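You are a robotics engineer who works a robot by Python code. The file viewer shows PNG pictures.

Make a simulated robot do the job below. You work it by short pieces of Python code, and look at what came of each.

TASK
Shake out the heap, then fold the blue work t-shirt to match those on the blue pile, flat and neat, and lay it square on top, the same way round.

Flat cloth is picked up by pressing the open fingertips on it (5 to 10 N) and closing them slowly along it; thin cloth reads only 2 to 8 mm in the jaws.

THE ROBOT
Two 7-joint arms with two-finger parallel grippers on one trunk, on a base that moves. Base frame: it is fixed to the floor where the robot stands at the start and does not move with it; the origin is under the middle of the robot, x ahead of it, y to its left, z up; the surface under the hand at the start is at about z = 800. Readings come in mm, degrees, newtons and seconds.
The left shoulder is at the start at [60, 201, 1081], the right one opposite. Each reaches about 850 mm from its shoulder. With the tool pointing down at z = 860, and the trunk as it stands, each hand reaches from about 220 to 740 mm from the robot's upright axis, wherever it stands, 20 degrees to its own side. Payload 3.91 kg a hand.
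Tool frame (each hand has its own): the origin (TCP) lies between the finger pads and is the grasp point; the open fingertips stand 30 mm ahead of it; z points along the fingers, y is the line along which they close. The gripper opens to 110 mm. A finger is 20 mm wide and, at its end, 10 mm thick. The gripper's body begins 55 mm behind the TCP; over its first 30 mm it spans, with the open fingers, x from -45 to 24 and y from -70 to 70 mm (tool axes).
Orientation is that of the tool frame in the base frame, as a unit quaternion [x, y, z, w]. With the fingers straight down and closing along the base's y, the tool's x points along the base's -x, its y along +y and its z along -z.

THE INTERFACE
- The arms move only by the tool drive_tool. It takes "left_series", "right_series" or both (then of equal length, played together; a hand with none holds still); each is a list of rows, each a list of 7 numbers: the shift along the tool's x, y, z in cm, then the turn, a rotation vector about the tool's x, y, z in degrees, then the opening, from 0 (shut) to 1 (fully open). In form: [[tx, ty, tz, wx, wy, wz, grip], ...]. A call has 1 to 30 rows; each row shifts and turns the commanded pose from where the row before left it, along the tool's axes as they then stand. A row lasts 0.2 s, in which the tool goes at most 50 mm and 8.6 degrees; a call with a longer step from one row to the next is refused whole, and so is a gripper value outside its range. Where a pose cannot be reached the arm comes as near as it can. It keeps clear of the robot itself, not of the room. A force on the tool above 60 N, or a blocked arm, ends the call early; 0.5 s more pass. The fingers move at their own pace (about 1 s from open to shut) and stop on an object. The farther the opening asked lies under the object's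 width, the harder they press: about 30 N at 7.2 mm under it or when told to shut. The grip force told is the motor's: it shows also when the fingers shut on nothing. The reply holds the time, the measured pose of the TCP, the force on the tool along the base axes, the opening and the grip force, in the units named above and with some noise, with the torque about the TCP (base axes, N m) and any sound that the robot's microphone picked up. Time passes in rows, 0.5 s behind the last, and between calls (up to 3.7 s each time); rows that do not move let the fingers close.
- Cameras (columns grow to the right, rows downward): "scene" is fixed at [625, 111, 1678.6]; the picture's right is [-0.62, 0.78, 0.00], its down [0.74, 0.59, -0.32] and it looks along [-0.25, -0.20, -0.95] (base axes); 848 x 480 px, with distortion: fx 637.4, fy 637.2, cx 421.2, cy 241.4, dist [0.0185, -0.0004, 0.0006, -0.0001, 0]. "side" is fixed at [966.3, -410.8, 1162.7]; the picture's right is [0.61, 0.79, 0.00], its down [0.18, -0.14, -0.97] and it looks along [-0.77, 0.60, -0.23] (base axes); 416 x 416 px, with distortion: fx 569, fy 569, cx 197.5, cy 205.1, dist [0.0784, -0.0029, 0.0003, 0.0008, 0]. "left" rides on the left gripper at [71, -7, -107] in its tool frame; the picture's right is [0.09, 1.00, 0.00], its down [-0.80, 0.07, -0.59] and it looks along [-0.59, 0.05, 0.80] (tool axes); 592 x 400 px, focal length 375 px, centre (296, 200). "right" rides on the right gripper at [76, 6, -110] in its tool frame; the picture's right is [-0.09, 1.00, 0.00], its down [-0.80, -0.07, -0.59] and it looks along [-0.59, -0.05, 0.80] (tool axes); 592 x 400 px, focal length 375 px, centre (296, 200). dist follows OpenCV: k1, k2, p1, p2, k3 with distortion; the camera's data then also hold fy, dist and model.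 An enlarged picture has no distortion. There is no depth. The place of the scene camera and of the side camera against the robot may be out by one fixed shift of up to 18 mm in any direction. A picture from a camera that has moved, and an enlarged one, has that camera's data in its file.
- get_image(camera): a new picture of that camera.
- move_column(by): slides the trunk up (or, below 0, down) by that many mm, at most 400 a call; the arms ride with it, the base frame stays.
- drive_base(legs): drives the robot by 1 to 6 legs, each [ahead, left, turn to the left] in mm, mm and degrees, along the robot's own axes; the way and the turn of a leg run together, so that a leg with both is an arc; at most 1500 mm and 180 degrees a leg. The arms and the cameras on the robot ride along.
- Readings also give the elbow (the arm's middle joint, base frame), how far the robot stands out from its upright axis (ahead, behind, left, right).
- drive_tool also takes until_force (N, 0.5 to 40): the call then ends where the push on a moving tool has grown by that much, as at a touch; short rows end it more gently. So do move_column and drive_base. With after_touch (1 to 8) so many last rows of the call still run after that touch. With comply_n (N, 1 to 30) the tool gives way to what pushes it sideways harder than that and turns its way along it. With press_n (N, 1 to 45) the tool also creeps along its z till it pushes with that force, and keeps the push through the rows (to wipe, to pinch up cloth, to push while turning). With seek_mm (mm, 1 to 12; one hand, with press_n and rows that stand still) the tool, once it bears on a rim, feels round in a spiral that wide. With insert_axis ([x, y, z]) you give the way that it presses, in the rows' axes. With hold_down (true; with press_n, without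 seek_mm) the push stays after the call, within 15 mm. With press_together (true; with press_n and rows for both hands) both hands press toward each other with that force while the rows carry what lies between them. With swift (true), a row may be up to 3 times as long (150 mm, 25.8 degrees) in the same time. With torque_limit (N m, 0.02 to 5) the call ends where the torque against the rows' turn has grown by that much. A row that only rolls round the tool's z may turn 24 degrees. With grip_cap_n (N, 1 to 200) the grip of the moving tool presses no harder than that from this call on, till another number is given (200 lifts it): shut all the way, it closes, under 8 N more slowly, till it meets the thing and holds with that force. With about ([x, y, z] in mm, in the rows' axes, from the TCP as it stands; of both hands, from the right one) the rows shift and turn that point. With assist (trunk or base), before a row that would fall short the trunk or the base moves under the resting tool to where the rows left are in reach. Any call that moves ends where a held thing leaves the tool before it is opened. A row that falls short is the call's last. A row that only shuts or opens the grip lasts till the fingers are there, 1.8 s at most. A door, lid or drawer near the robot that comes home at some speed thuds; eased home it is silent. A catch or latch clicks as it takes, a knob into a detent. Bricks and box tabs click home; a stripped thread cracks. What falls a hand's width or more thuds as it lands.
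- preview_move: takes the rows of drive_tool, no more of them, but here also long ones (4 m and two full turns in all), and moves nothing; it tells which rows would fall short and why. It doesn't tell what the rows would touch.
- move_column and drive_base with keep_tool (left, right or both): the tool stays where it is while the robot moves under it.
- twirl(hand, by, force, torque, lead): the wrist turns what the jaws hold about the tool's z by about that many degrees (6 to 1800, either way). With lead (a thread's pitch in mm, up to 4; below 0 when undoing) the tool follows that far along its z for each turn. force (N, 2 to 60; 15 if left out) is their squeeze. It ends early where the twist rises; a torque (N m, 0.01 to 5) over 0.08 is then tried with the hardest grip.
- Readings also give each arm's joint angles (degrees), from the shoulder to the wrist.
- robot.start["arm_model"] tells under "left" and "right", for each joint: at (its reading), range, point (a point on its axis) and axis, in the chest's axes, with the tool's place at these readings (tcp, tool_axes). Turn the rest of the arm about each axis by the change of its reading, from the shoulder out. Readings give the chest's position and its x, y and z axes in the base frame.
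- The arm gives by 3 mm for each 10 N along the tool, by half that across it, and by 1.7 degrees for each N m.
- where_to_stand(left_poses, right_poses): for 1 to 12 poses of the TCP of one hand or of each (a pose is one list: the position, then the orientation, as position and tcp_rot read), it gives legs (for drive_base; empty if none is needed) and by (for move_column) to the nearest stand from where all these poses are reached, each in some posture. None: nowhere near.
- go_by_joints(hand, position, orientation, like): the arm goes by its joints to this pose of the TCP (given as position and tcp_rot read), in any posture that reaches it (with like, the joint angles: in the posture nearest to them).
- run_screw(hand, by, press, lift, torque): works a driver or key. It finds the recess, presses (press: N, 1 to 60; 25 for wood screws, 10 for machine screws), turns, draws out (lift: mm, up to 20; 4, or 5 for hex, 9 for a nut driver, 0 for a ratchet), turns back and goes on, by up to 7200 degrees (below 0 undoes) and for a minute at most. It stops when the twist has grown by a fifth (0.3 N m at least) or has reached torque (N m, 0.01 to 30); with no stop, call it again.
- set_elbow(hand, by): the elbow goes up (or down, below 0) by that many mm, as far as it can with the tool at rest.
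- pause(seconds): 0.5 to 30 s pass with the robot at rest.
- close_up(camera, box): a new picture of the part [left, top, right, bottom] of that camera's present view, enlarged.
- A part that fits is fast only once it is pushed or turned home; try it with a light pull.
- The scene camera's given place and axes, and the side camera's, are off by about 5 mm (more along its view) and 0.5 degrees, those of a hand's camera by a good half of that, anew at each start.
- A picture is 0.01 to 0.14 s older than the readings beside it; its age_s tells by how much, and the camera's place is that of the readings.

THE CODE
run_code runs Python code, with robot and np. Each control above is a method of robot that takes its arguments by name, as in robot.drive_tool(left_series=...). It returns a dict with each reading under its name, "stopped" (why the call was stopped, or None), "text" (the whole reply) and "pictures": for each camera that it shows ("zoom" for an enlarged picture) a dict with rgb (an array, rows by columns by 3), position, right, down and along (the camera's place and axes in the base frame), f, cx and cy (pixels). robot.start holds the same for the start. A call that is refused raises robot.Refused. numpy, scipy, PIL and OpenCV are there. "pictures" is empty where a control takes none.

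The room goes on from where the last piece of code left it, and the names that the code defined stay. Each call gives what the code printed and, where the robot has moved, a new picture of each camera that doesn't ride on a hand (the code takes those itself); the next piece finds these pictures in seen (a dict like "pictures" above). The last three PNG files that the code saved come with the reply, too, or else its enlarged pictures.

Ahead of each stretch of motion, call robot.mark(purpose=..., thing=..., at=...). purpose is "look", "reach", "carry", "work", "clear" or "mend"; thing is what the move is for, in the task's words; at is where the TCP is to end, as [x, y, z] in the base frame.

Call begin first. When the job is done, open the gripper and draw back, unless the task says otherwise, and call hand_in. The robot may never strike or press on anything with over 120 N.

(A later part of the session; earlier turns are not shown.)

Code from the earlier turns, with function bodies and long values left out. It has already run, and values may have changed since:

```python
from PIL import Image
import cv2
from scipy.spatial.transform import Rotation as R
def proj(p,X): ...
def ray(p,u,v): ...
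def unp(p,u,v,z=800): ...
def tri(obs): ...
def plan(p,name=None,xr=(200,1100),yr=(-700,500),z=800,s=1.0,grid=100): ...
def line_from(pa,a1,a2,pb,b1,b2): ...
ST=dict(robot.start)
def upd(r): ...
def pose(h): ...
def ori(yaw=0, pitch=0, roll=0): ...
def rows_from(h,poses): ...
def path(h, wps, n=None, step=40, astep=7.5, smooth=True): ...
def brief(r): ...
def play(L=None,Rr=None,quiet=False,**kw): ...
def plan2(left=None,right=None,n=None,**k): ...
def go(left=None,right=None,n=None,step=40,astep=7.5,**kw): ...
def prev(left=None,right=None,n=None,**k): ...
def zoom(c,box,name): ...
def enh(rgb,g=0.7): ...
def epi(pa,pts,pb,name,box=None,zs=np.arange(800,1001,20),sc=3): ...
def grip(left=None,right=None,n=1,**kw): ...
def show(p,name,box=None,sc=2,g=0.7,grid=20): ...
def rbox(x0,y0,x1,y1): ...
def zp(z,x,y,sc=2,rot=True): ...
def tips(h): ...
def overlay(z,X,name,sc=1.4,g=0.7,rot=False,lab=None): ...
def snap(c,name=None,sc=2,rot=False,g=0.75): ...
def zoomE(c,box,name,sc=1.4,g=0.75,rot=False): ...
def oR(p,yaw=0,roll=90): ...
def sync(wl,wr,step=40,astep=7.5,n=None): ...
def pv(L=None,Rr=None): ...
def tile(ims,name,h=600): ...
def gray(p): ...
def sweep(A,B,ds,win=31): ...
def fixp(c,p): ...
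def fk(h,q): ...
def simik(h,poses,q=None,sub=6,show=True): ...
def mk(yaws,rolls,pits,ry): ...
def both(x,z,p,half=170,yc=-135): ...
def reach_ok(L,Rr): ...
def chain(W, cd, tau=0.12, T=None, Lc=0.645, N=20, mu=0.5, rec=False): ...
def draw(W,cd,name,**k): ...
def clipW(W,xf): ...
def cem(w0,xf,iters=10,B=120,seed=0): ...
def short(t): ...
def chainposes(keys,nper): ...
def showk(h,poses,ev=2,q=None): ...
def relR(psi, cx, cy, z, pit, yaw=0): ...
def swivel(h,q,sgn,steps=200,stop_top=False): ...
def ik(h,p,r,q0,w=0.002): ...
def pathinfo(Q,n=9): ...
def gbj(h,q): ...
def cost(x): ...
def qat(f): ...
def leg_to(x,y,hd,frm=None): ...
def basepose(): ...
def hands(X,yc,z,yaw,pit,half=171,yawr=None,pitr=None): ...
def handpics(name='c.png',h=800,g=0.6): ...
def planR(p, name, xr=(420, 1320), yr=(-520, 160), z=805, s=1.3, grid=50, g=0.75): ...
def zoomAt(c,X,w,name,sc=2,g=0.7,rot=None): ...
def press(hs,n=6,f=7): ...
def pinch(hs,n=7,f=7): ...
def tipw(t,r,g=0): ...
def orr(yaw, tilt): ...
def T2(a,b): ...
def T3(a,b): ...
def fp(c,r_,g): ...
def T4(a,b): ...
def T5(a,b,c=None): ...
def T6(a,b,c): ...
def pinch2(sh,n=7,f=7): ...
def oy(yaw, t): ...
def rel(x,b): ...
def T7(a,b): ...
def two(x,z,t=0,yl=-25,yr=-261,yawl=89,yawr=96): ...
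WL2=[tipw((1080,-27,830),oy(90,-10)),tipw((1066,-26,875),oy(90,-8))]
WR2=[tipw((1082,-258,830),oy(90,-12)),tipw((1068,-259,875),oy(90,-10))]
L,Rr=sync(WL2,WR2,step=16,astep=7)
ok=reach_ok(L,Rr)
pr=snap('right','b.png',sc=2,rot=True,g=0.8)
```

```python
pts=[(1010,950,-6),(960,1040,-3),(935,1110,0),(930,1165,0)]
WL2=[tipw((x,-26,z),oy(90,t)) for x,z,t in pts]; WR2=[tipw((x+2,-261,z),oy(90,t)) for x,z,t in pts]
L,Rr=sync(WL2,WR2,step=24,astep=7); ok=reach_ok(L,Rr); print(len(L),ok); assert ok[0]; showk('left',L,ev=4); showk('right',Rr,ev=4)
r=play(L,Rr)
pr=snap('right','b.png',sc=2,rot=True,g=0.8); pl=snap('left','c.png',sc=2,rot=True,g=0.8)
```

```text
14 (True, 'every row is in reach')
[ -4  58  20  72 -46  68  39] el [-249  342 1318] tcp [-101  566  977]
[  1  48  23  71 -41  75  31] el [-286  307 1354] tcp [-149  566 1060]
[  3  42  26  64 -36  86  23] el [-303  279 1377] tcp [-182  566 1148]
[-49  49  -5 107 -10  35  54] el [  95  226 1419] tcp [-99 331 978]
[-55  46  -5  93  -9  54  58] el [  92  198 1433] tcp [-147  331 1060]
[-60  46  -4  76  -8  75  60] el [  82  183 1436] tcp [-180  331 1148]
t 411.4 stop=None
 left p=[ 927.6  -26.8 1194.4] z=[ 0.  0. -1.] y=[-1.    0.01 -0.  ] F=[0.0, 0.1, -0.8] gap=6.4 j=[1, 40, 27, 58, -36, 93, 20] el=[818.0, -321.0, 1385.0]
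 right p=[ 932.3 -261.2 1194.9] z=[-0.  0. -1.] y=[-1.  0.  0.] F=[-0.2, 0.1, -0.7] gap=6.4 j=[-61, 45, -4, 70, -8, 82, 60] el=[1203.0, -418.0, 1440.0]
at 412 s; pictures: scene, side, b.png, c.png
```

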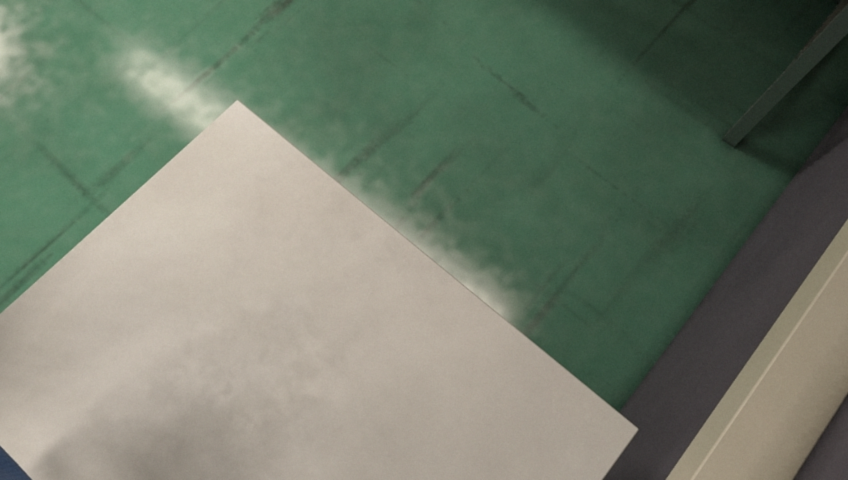

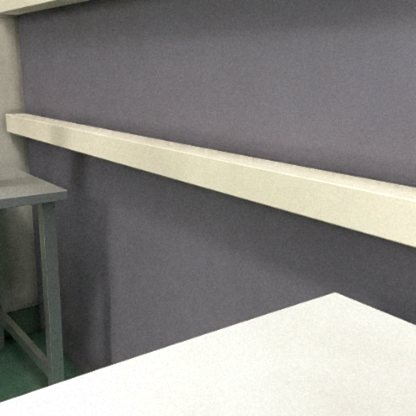

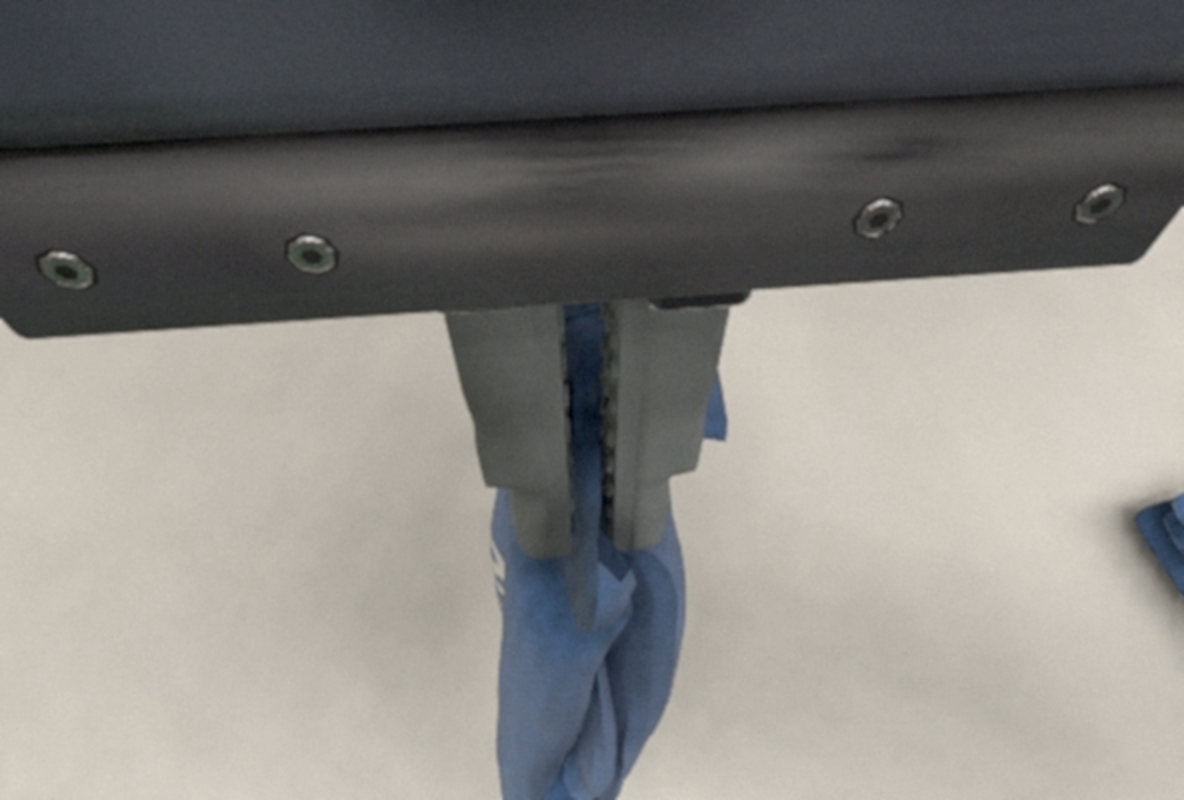

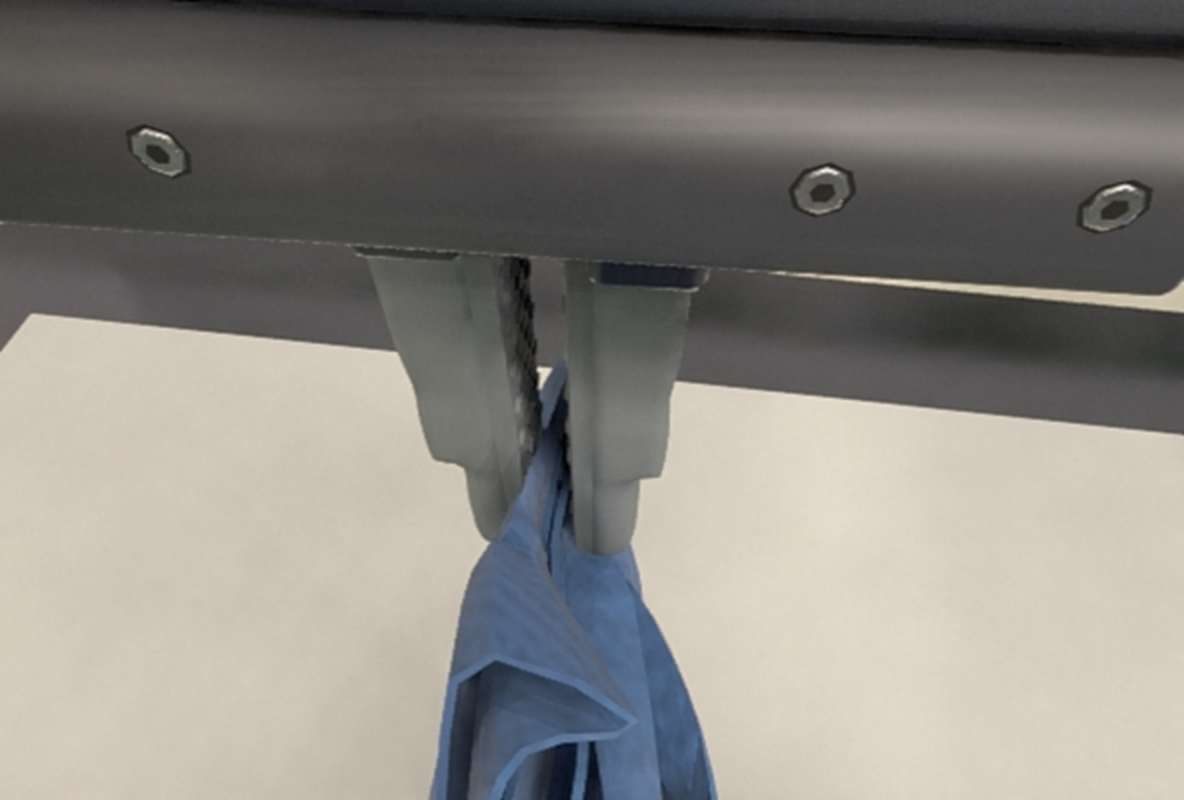

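```python
B0=np.array(basepose()[:2])
def laypose(c,ang,z,t,half=117.5,B=None,pl=0):
    u=np.array([np.cos(np.radians(ang)),np.sin(np.radians(ang))]); v=np.array([-u[1],u[0]])
    c=np.array(c,float) if B is None else np.array(c,float)-np.array(B)+B0
    Rz=R.from_euler('z',ang,degrees=True)
    return tipw((*(c+half*v),z),Rz*R.from_euler('x',pl,degrees=True)*oy(90,t)),tipw((*(c-half*v),z),Rz*oy(90,t))
F=np.array([1379,-260.]); u=np.array([np.cos(np.radians(12)),np.sin(np.radians(12))])
for Bp in [(1570,-660),(1570,-645)]:
    W=[laypose(F+u*s,12,z,t,B=Bp,pl=p) for s,z,t,p in [(15,1165,0,0),(15,1120,0,0),(90,1060,-8,2),(190,960,-16,6),(268,878,-24,10),(270,868,-32,12)]]
    L,Rr=sync([w[0] for w in W],[w[1] for w in W],n=24,astep=10); print(Bp,reach_ok(L,Rr)); showk('left',L,ev=3); print(); showk('right',Rr,ev=2)
```

```text
(1570, -660) (True, 'every row is in reach')
[  5  31  26  73 -32  87  34] el [-318  229 1410] tcp [-202  517 1186]
[  3  35  24  78 -35  80  39] el [-311  247 1400] tcp [-182  521 1135]
[ -4  42  22  77 -41  78  48] el [-276  281 1385] tcp [-134  531 1097]
[-10  50  19  75 -45  77  55] el [-238  310 1363] tcp [ -90  540 1056]
[-16  59  17  70 -48  76  60] el [-193  335 1334] tcp [ -46  548 1013]
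[-21  69  14  62 -50  77  64] el [-141  351 1296] tcp [ -4 556 969]
[-26  81  12  49 -52  81  66] el [ -86  357 1243] tcp [ 39 564 925]
[-32  97   9  26 -54  93  63] el [ -25  342 1165] tcp [ 64 569 893]

[-62  38  -2  79  -9  80  54] el [ 115  160 1455] tcp [-160  297 1195]
[-61  38  -1  86  -9  74  53] el [ 118  160 1456] tcp [-153  288 1166]
[-59  36  -2  94  -9  66  51] el [ 132  164 1458] tcp [-134  292 1135]
[-54  33  -2 102  -8  58  47] el [ 157  168 1461] tcp [-102  299 1110]
[-49  30  -2 109  -8  50  41] el [ 178  173 1462] tcp [ -70  305 1084]
[-43  30  -2 115  -7  43  35] el [ 191  183 1459] tcp [ -41  311 1056]
[-36  30  -2 120  -6  36  28] el [ 204  197 1453] tcp [ -13  317 1027]
[-28  31  -1 124  -5  30  20] el [ 220  217 1443] tcp [ 16 324 999]
[-17  34   1 126  -4  25  11] el [ 241  240 1427] tcp [ 45 330 970]
[ -6  37   4 126  -4  21   2] el [ 270  264 1404] tcp [ 73 336 940]
[  6  41   7 125  -5  19  -7] el [ 306  283 1375] tcp [101 342 911]
[ 22  46  16 122  -3  21 -17] el [ 363  288 1332] tcp [112 344 893]
(1570, -645) (True, 'every row is in reach')
[  5  29  26  75 -31  87  34] el [-320  217 1417] tcp [-201  505 1195]
[  5  31  25  82 -34  79  38] el [-319  230 1409] tcp [-190  505 1141]
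[ -3  39  23  81 -40  77  48] el [-286  267 1394] tcp [-140  515 1102]
[-10  47  20  79 -44  76  56] el [-246  300 1373] tcp [ -94  524 1060]
[-15  56  17  74 -48  75  62] el [-201  327 1345] tcp [ -50  532 1016]
[-21  67  15  67 -50  76  67] el [-148  346 1307] tcp [ -6 541 972]
[-26  79  13  54 -52  79  69] el [ -92  354 1256] tcp [ 38 549 927]
[-32  94   9  34 -54  90  67] el [ -30  343 1185] tcp [ 64 554 893]

[-62  39  -2  79  -9  80  56] el [ 112  158 1455] tcp [-164  293 1195]
[-63  36  -1  86  -9  75  54] el [ 123  151 1460] tcp [-153  273 1177]
[-61  36  -1  93  -9  68  53] el [ 128  156 1460] tcp [-141  275 1141]
[-57  32  -2 102  -8  59  49] el [ 154  160 1464] tcp [-108  282 1115]
[-51  29  -2 110  -7  51  44] el [ 178  164 1465] tcp [ -75  289 1089]
[-46  28  -2 117  -7  43  38] el [ 191  174 1462] tcp [ -46  295 1060]
[-39  29  -2 122  -6  36  31] el [ 204  188 1457] tcp [ -16  302 1031]
[-30  30  -2 126  -5  29  22] el [ 218  207 1448] tcp [  13  308 1002]
[-19  32   0 128  -4  23  13] el [ 239  233 1432] tcp [ 42 314 972]
[ -7  36   4 129  -4  19   3] el [ 269  259 1408] tcp [ 71 320 942]
[  6  40   7 128  -5  17  -6] el [ 306  280 1378] tcp [100 326 912]
[ 23  46  16 125  -5  19 -17] el [ 367  285 1333] tcp [112 329 893]
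at 412 s; pictures: scene, side
```

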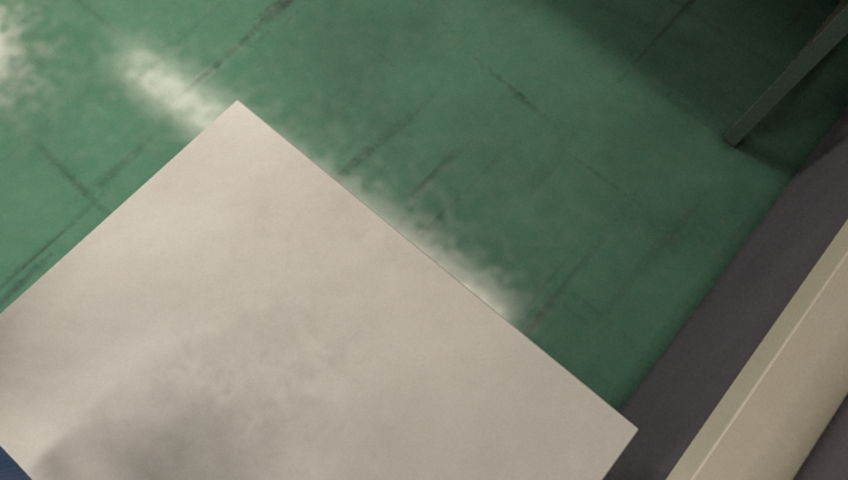

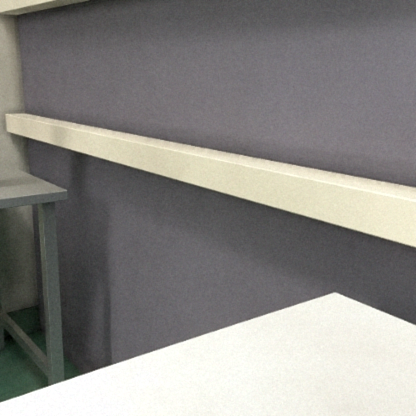

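```python
Bp=(1570,-650)
W=laypose(F+u*15,12,1165,0,B=Bp)
L,Rr=sync([W[0]],[W[1]],step=14,astep=3); ok=reach_ok(L,Rr); print(len(L),ok); assert ok[0]
r=play(L,Rr,quiet=True)
leg=leg_to(1400,-650,basepose()[2]); print(leg)
r=upd(robot.drive_base(legs=[leg])); brief(r); print(basepose()); ax=np.array([*basepose()[:2],0.])
pr1=snap('right','b.png',sc=2,rot=True,g=0.8); pl1=snap('left','c.png',sc=2,rot=True,g=0.8)
zr1=zoomE('right',[0,0,260,176],'a.png',sc=2,rot=True,g=0.7)
```

```text
5 (True, 'every row is in reach')
[-60.48636562278221, -284.20031592830287, 0.0]
t 417.3 stop=None
 left p=[1205.2 -141.  1195.9] z=[ 0.  0. -1.] y=[-0.98 -0.21 -0.  ] F=[-0.2, -0.1, -1.0] gap=6.4 j=[4, 29, 25, 74, -31, 87, 34] el=[1089.0, -432.0, 1417.0]
 right p=[1253.8 -371.  1195.3] z=[ 0. -0. -1.] y=[-0.98 -0.21 -0.  ] F=[-0.2, 0.0, -0.5] gap=6.4 j=[-63, 36, -1, 83, -9, 79, 54] el=[1533.0, -499.0, 1461.0]
(1404.9, -649.3, np.float64(90.68758510654943))
at 418 s; pictures: scene, side, b.png, c.png, a.png
```

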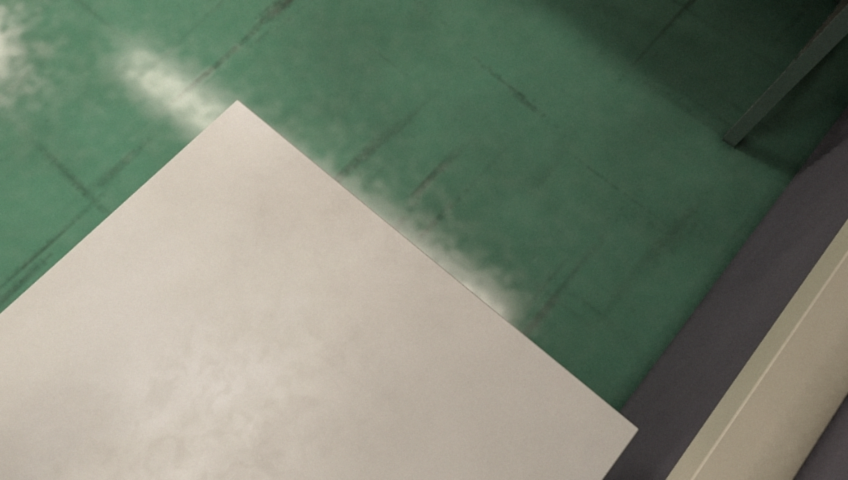

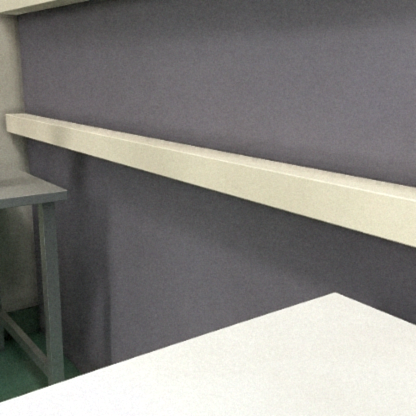

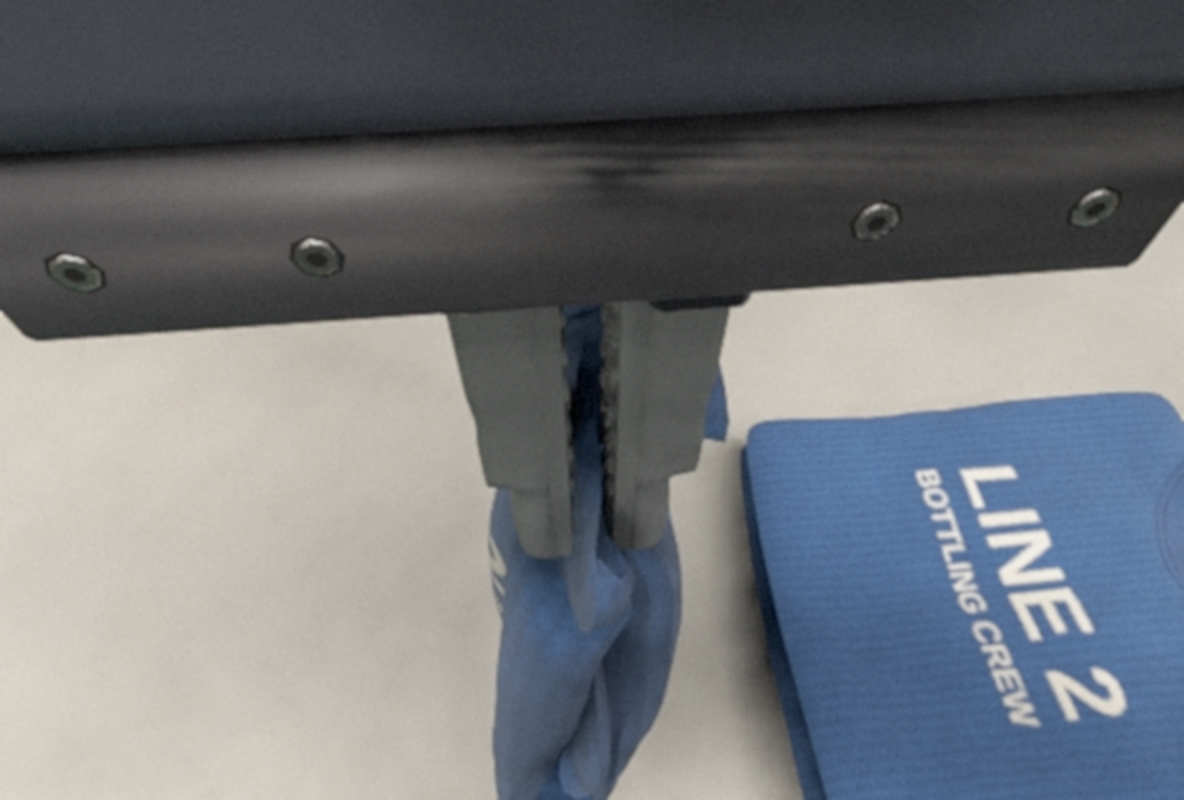

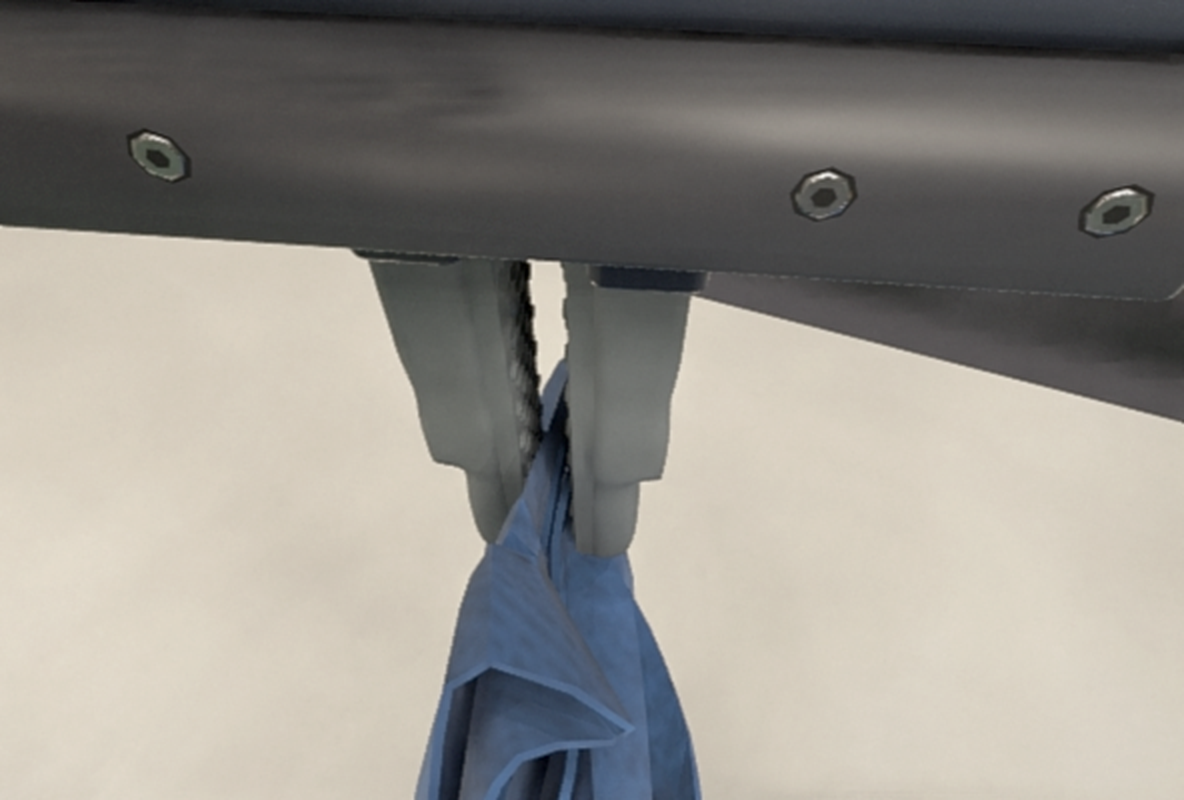

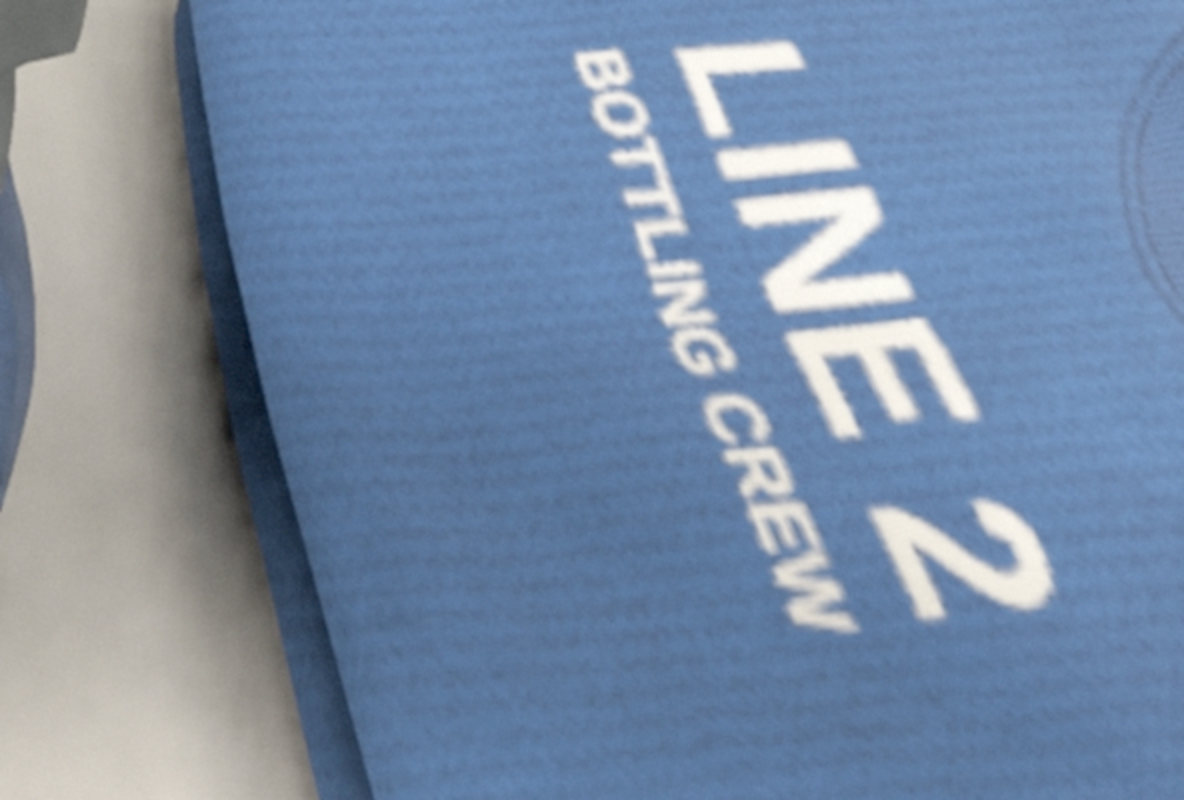

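```python
print(F,u,basepose())
print(pose('left'),pose('right'))
print(ST.keys())
```

```text
[1379. -260.] [0.9781476  0.20791169] (1404.9, -649.3, np.float64(90.68758510654943))
(array([1205.2, -141. , 1195.9]), Rotation.from_matrix(array([[ 2.10969620e-01, -9.77488571e-01,  2.81292827e-03],
                            [-9.77492573e-01, -2.10969620e-01,  3.00099033e-04],
                            [ 3.00099033e-04, -2.81292827e-03, -9.99995999e-01]]))) (array([1253.8, -371. , 1195.3]), Rotation.from_matrix(array([[ 2.09445216e-01, -9.77810636e-01,  4.36593968e-03],
                            [-9.77818629e-01, -2.09451210e-01, -9.59108030e-04],
                            [ 1.85227738e-03, -4.06821656e-03, -9.99990009e-01]])))
dict_keys(['stopped', 'text', 't', 'left_position', 'left_tcp_rot', 'left_force', 'left_torque', 'left_finger_gap', 'left_grip_force', 'left_joint angles', 'left_elbow', 'right_position', 'right_tcp_rot', 'right_force', 'right_torque', 'right_finger_gap', 'right_grip_force', 'right_joint angles', 'right_elbow', 'trunk travel left (down, up)', 'robot x, y, heading', 'stands out', 'chest position', 'chest axes', 'pictures', 'arm_model', "right joints allow a turn about the tool's z of", 'left_mean force', 'right_mean force', "left joints allow a turn about the tool's z of", 'right hand out of reach, approached as far as the arm can', 'cut short'])
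at 418 s; pictures: none, as the robot has not moved
```

```python
robot.mark(purpose='carry',thing='blue work t-shirt',at=[1419,-371,1195])
lg=leg_to(1570,-650,basepose()[2]); print(lg)
r=upd(robot.drive_base(legs=[lg])); brief(r); print(basepose(), ST['stands out'])
ax=np.array([*basepose()[:2],0.])
pr2=snap('right','pr2.png',2,True)
pl2=snap('left','pl2.png',2,True)
I=Image.fromarray(enh(pr1['rgb'],0.75)).resize((1184,800),Image.LANCZOS).rotate(180); I.save('pr1.png')
```

```text
[-2.6812050613864304, -165.0797114712125, 0.0]
t 420.2 stop=None
 left p=[1371.4 -141.5 1195.9] z=[ 0.  0. -1.] y=[-0.98 -0.21 -0.  ] F=[-0.5, -0.1, -0.8] gap=6.4 j=[4, 29, 25, 74, -31, 87, 34] el=[1255.0, -433.0, 1417.0]
 right p=[1420.  -371.4 1195.3] z=[ 0. -0. -1.] y=[-0.98 -0.21 -0.  ] F=[-0.2, 0.1, -0.5] gap=6.4 j=[-63, 36, -1, 83, -9, 79, 54] el=[1699.0, -499.0, 1461.0]
(1571.1, -649.8, np.float64(90.69904373045135)) [560.0, 290.0, 390.0, 300.0]
at 422 s; pictures: scene, side, pr2.png, pl2.png, pr1.png
```

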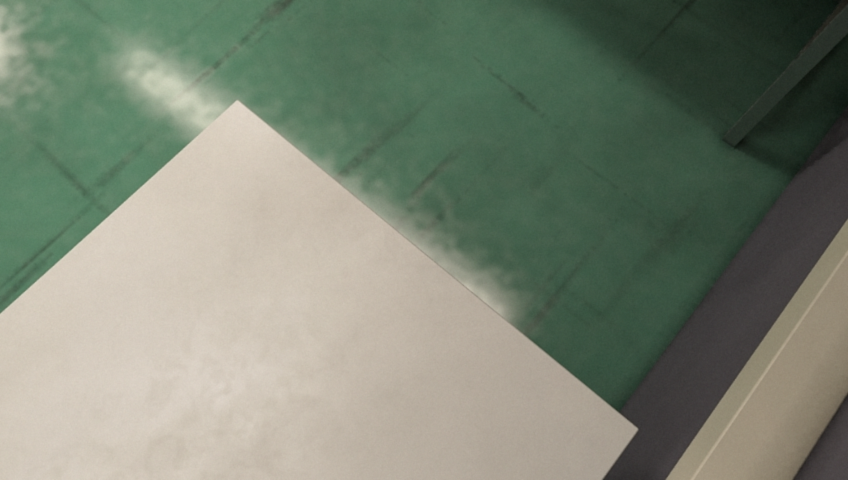

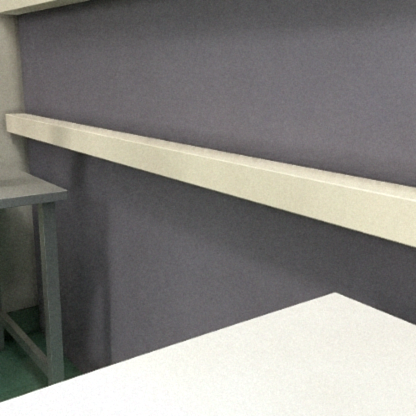

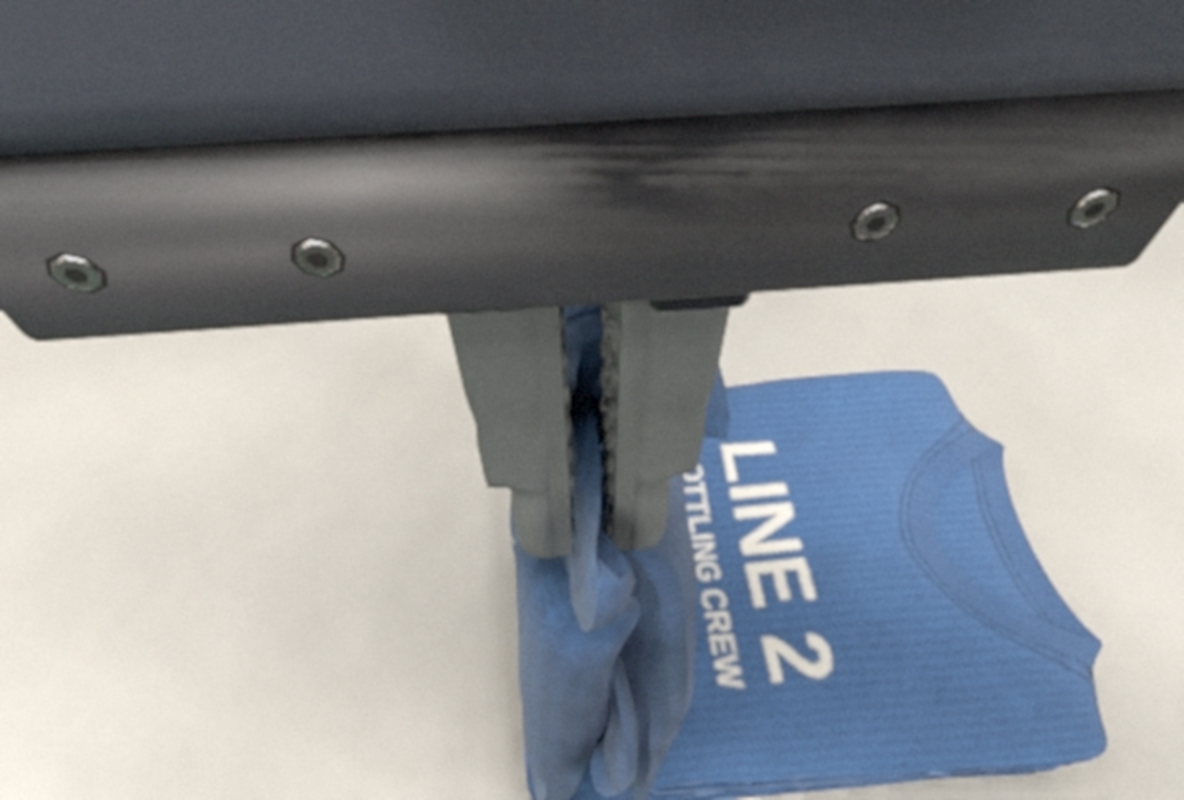

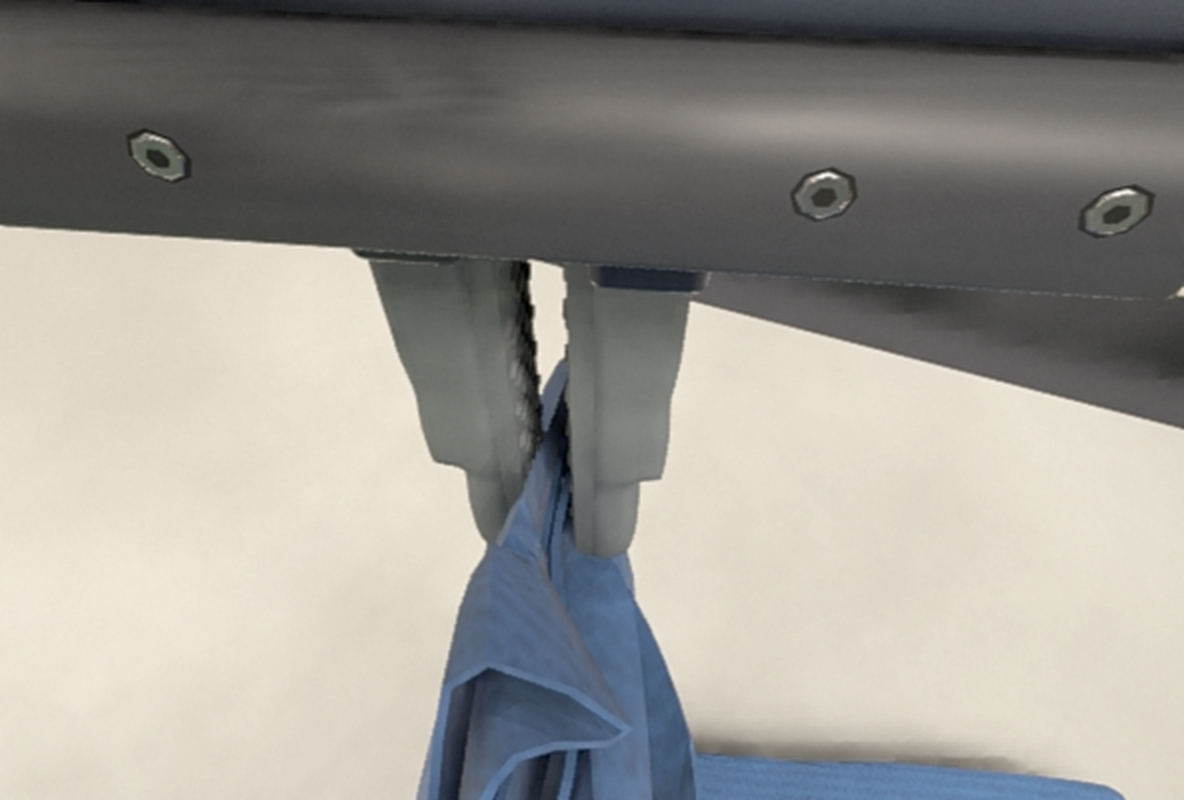

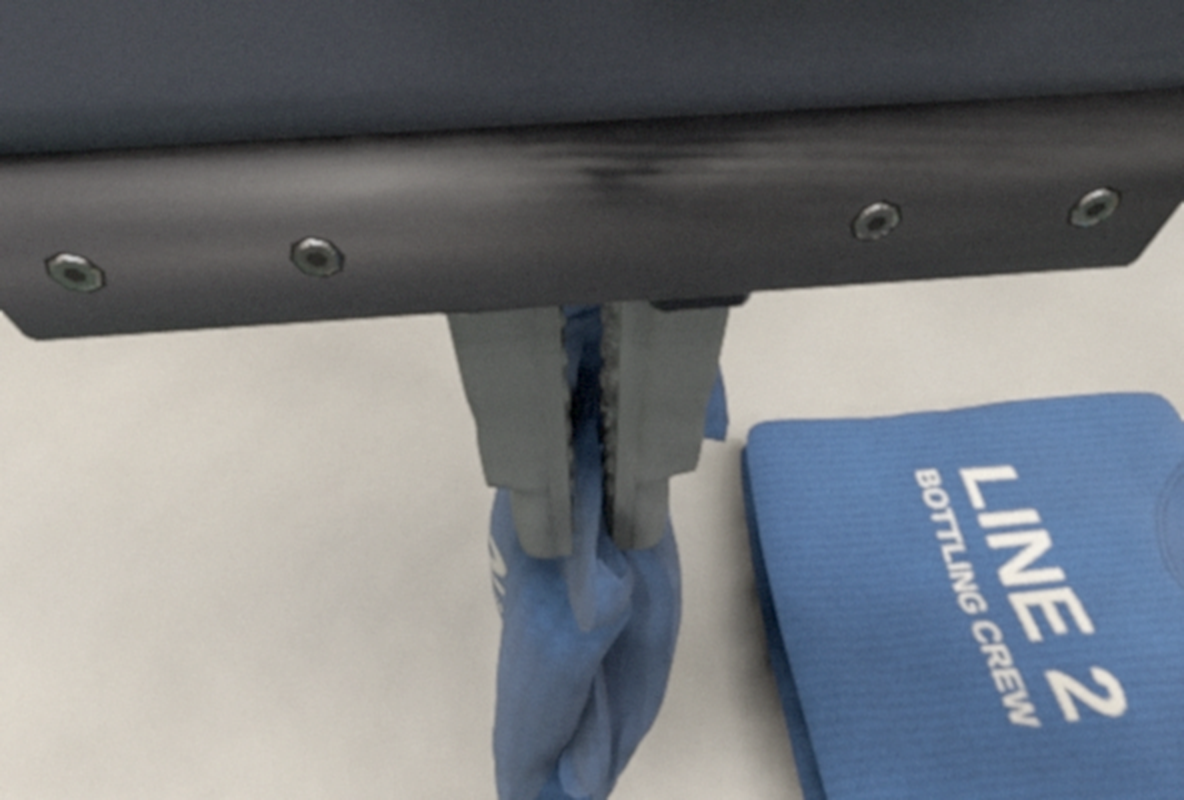

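```python
pr3=snap('right','pr3.png',2,True)
def warp(p,z,xr,yr,s=1):
    xs=np.arange(xr[0],xr[1],1/s); ys=np.arange(yr[1],yr[0],-1/s); X,Y=np.meshgrid(xs,ys)
    uv=proj(p,np.stack([X,Y,np.full_like(X,z)],-1)).astype(np.float32)
    return cv2.remap(np.ascontiguousarray(p['rgb']),uv[...,0],uv[...,1],cv2.INTER_CUBIC)
for a,b in [((962,468),(723,443)),((1066,722),(771,683)),((1040,724),(743,688)),((1160,395),(932,374)),((1015,466),(773,441))]:
    print(tri([zp(pr1,*a),zp(pr2,*b)]))
planR(pr1,'q1.png',xr=(1300,1780),yr=(-450,-10),z=847,s=2,grid=50)
planR(pr3,'q2.png',xr=(1300,1780),yr=(-450,-10),z=847,s=2,grid=50)
```

```text
(array([1490.33204929, -145.14443723,  859.70068424]), [array([ 0. , -0.1]), array([-0. ,  0.1])])
(array([1521.16702855, -308.76152658,  858.04174648]), [array([0.1, 0.3]), array([ 0. , -0.3])])
(array([1504.49743973, -313.52093403,  860.96786484]), [array([-0. , -0.6]), array([-0. ,  0.5])])
(array([1646.99747824,  -63.34296807,  861.86199411]), [array([ 0.1, -0.3]), array([-0. ,  0.3])])
(array([1524.83118373, -141.98888117,  864.20759393]), [array([ 0. , -0.1]), array([-0. ,  0.1])])
at 422 s; pictures: pr3.png, q1.png, q2.png
```

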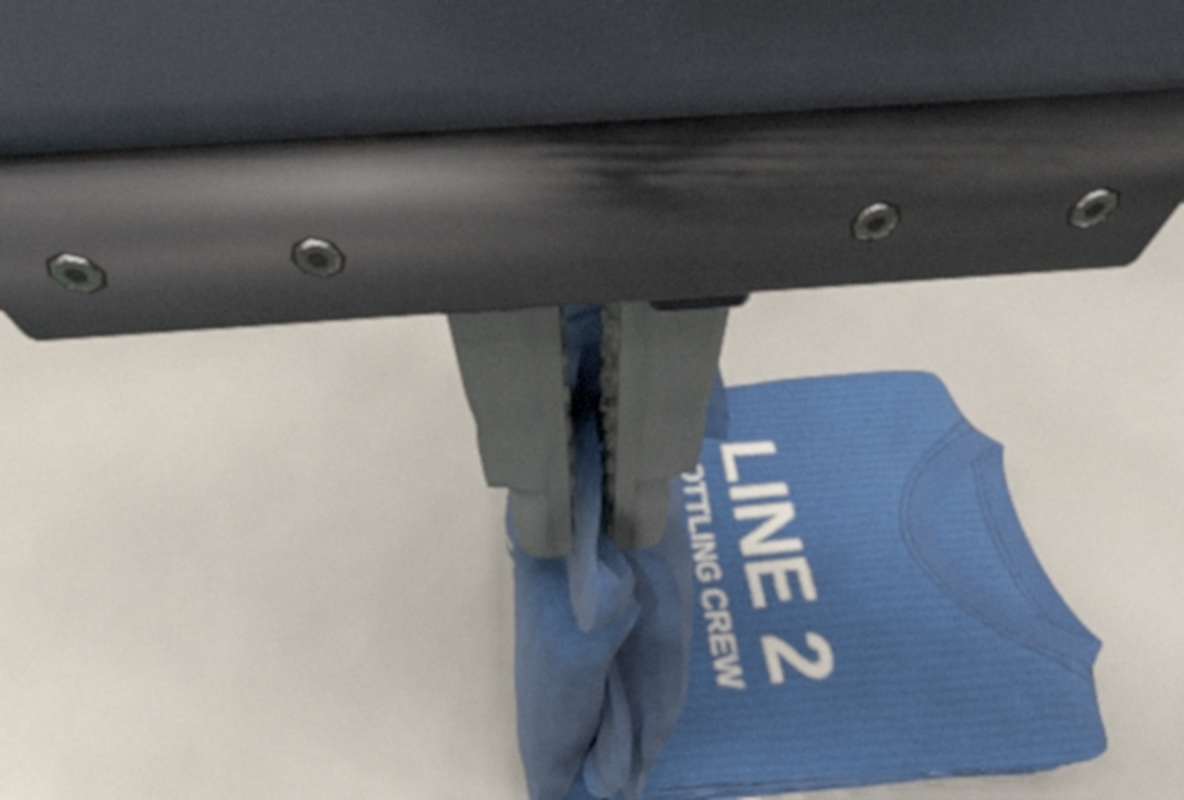

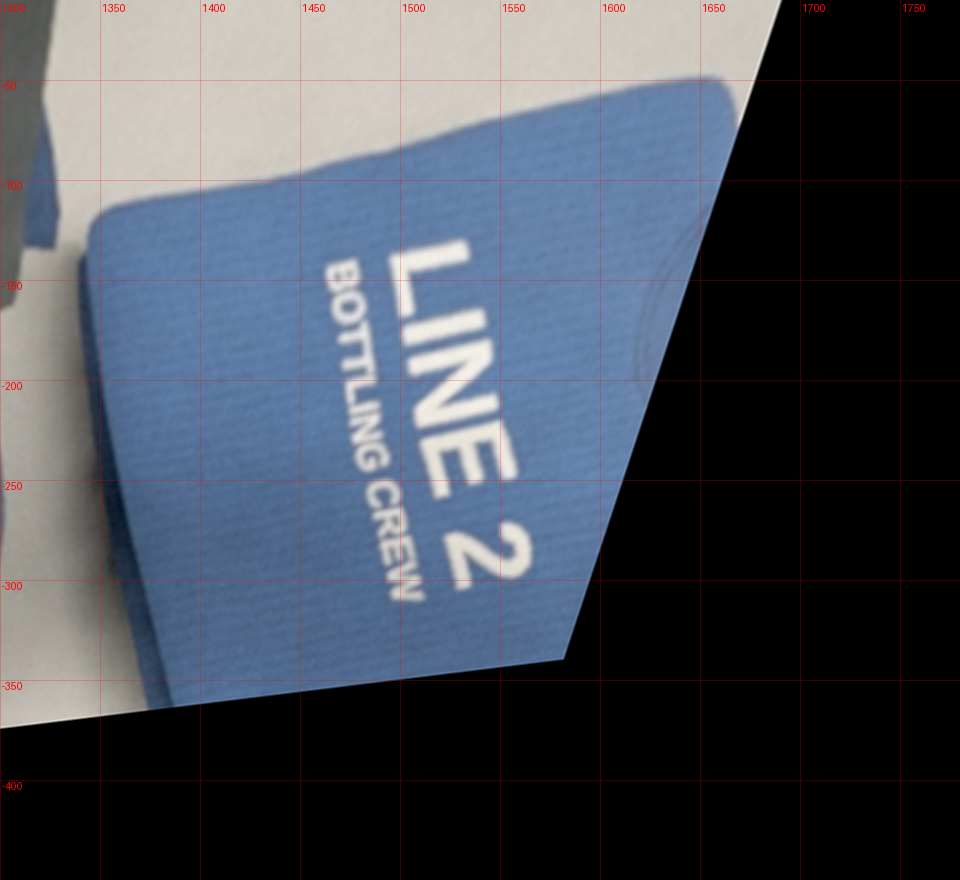

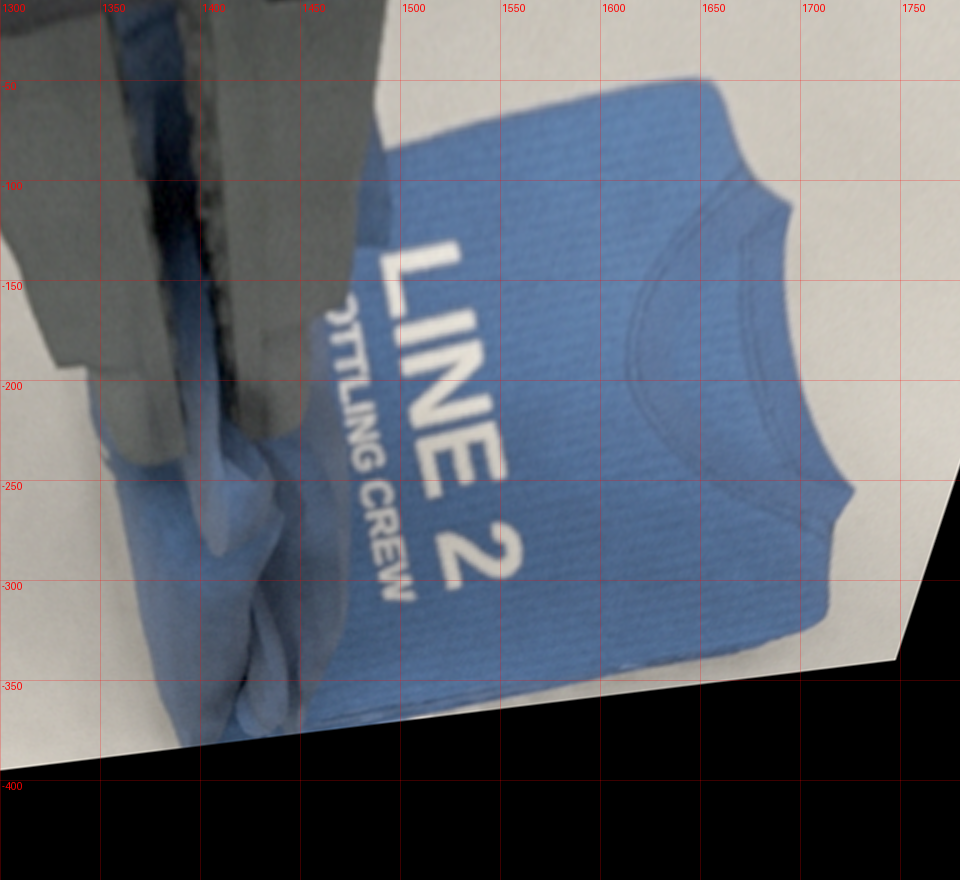

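```python
names=[k for k,v in globals().items() if isinstance(v,dict) and 'rgb' in v]
for k in names[-45:]:
    v=globals()[k]; print(k, v['rgb'].shape, np.round(v['position']), round(v['f']))
def ncc(a,b):
    a=a.astype(float).mean(-1); b=b.astype(float).mean(-1); a-=a.mean(); b-=b.mean(); return (a*b).sum()/np.sqrt((a*a).sum()*(b*b).sum())
for z in range(844,872,3):
    print(z, round(ncc(warp(pr1,z,(1488,1570),(-320,-130),2),warp(pr3,z,(1488,1570),(-320,-130),2)),3))
zl3=zoomE('left',[0,0,296,200],'zl3.png',2,0.75,True)
zr3=zoomE('right',[30,0,360,223],'zr3.png',2,0.75,True)
```

```text
S (480, 848, 3) [ 614.  122. 1679.] 637
za (482, 848, 3) [ 625.  111. 1679.] 1982
zb (482, 848, 3) [ 625.  111. 1679.] 2709
zc (400, 592, 3) [ 690. -450. 1329.] 1479
p0 (480, 848, 3) [ 625.  111. 1679.] 637
D_ (416, 416, 3) [ 976. -399. 1162.] 569
z1 (400, 592, 3) [ 418. -104. 1293.] 1586
z2 (482, 848, 3) [ 614.  122. 1679.] 1360
z3 (400, 592, 3) [ 276.  225. 1150.] 1531
zs (482, 848, 3) [ 614.  122. 1679.] 1808
zf (400, 592, 3) [1087. -464. 1405.] 2220
zw (400, 592, 3) [ 276.  225. 1150.] 1000
zw2 (416, 416, 3) [ 966. -411. 1163.] 1706
pr (400, 592, 3) [ 927. -337. 1306.] 375
pl (400, 592, 3) [ 935.  -96. 1295.] 375
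zl (400, 592, 3) [1114.  -98.  936.] 673
zr (400, 592, 3) [1086. -331. 1012.] 833
zr2 (400, 592, 3) [ 267.  -74. 1150.] 938
zd (416, 416, 3) [ 976. -399. 1162.] 1401
zA (400, 592, 3) [ 323. -152. 1146.] 811
zB (400, 592, 3) [ 317. -156. 1136.] 811
zd2 (416, 416, 3) [ 976. -399. 1162.] 1189
S0 (480, 848, 3) [ 614.  122. 1679.] 637
Dd (416, 416, 3) [ 976. -399. 1162.] 569
pr_ (400, 592, 3) [ 285. -104. 1243.] 375
pl_ (400, 592, 3) [ 262.  171. 1285.] 375
l1 (400, 592, 3) [ 418. -104. 1293.] 375
zn (400, 592, 3) [1087. -464. 1405.] 1708
ps (480, 848, 3) [ 614.  122. 1679.] 637
zs2 (482, 848, 3) [ 614.  122. 1679.] 4738
zl1 (400, 592, 3) [ 606. -215. 1050.] 649
zl2 (400, 592, 3) [ 481. -329. 1074.] 566
plA (400, 592, 3) [1146. -116. 1056.] 375
prA (400, 592, 3) [1135. -327. 1064.] 375
zrA (400, 592, 3) [1135. -327. 1064.] 1110
zlA (400, 592, 3) [1146. -116. 1056.] 1000
pr1 (400, 592, 3) [1263. -446. 1308.] 375
pl1 (400, 592, 3) [1227. -206. 1297.] 375
zr1 (400, 592, 3) [1263. -446. 1308.] 852
pr2 (400, 592, 3) [1429. -447. 1308.] 375
pl2 (400, 592, 3) [1393. -207. 1297.] 375
pr3 (400, 592, 3) [1429. -447. 1308.] 375
844 0.618
847 0.72
850 0.82
853 0.905
856 0.958
859 0.966
862 0.924
865 0.843
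868 0.743
871 0.636
at 422 s; pictures: zl3.png, zr3.png
```

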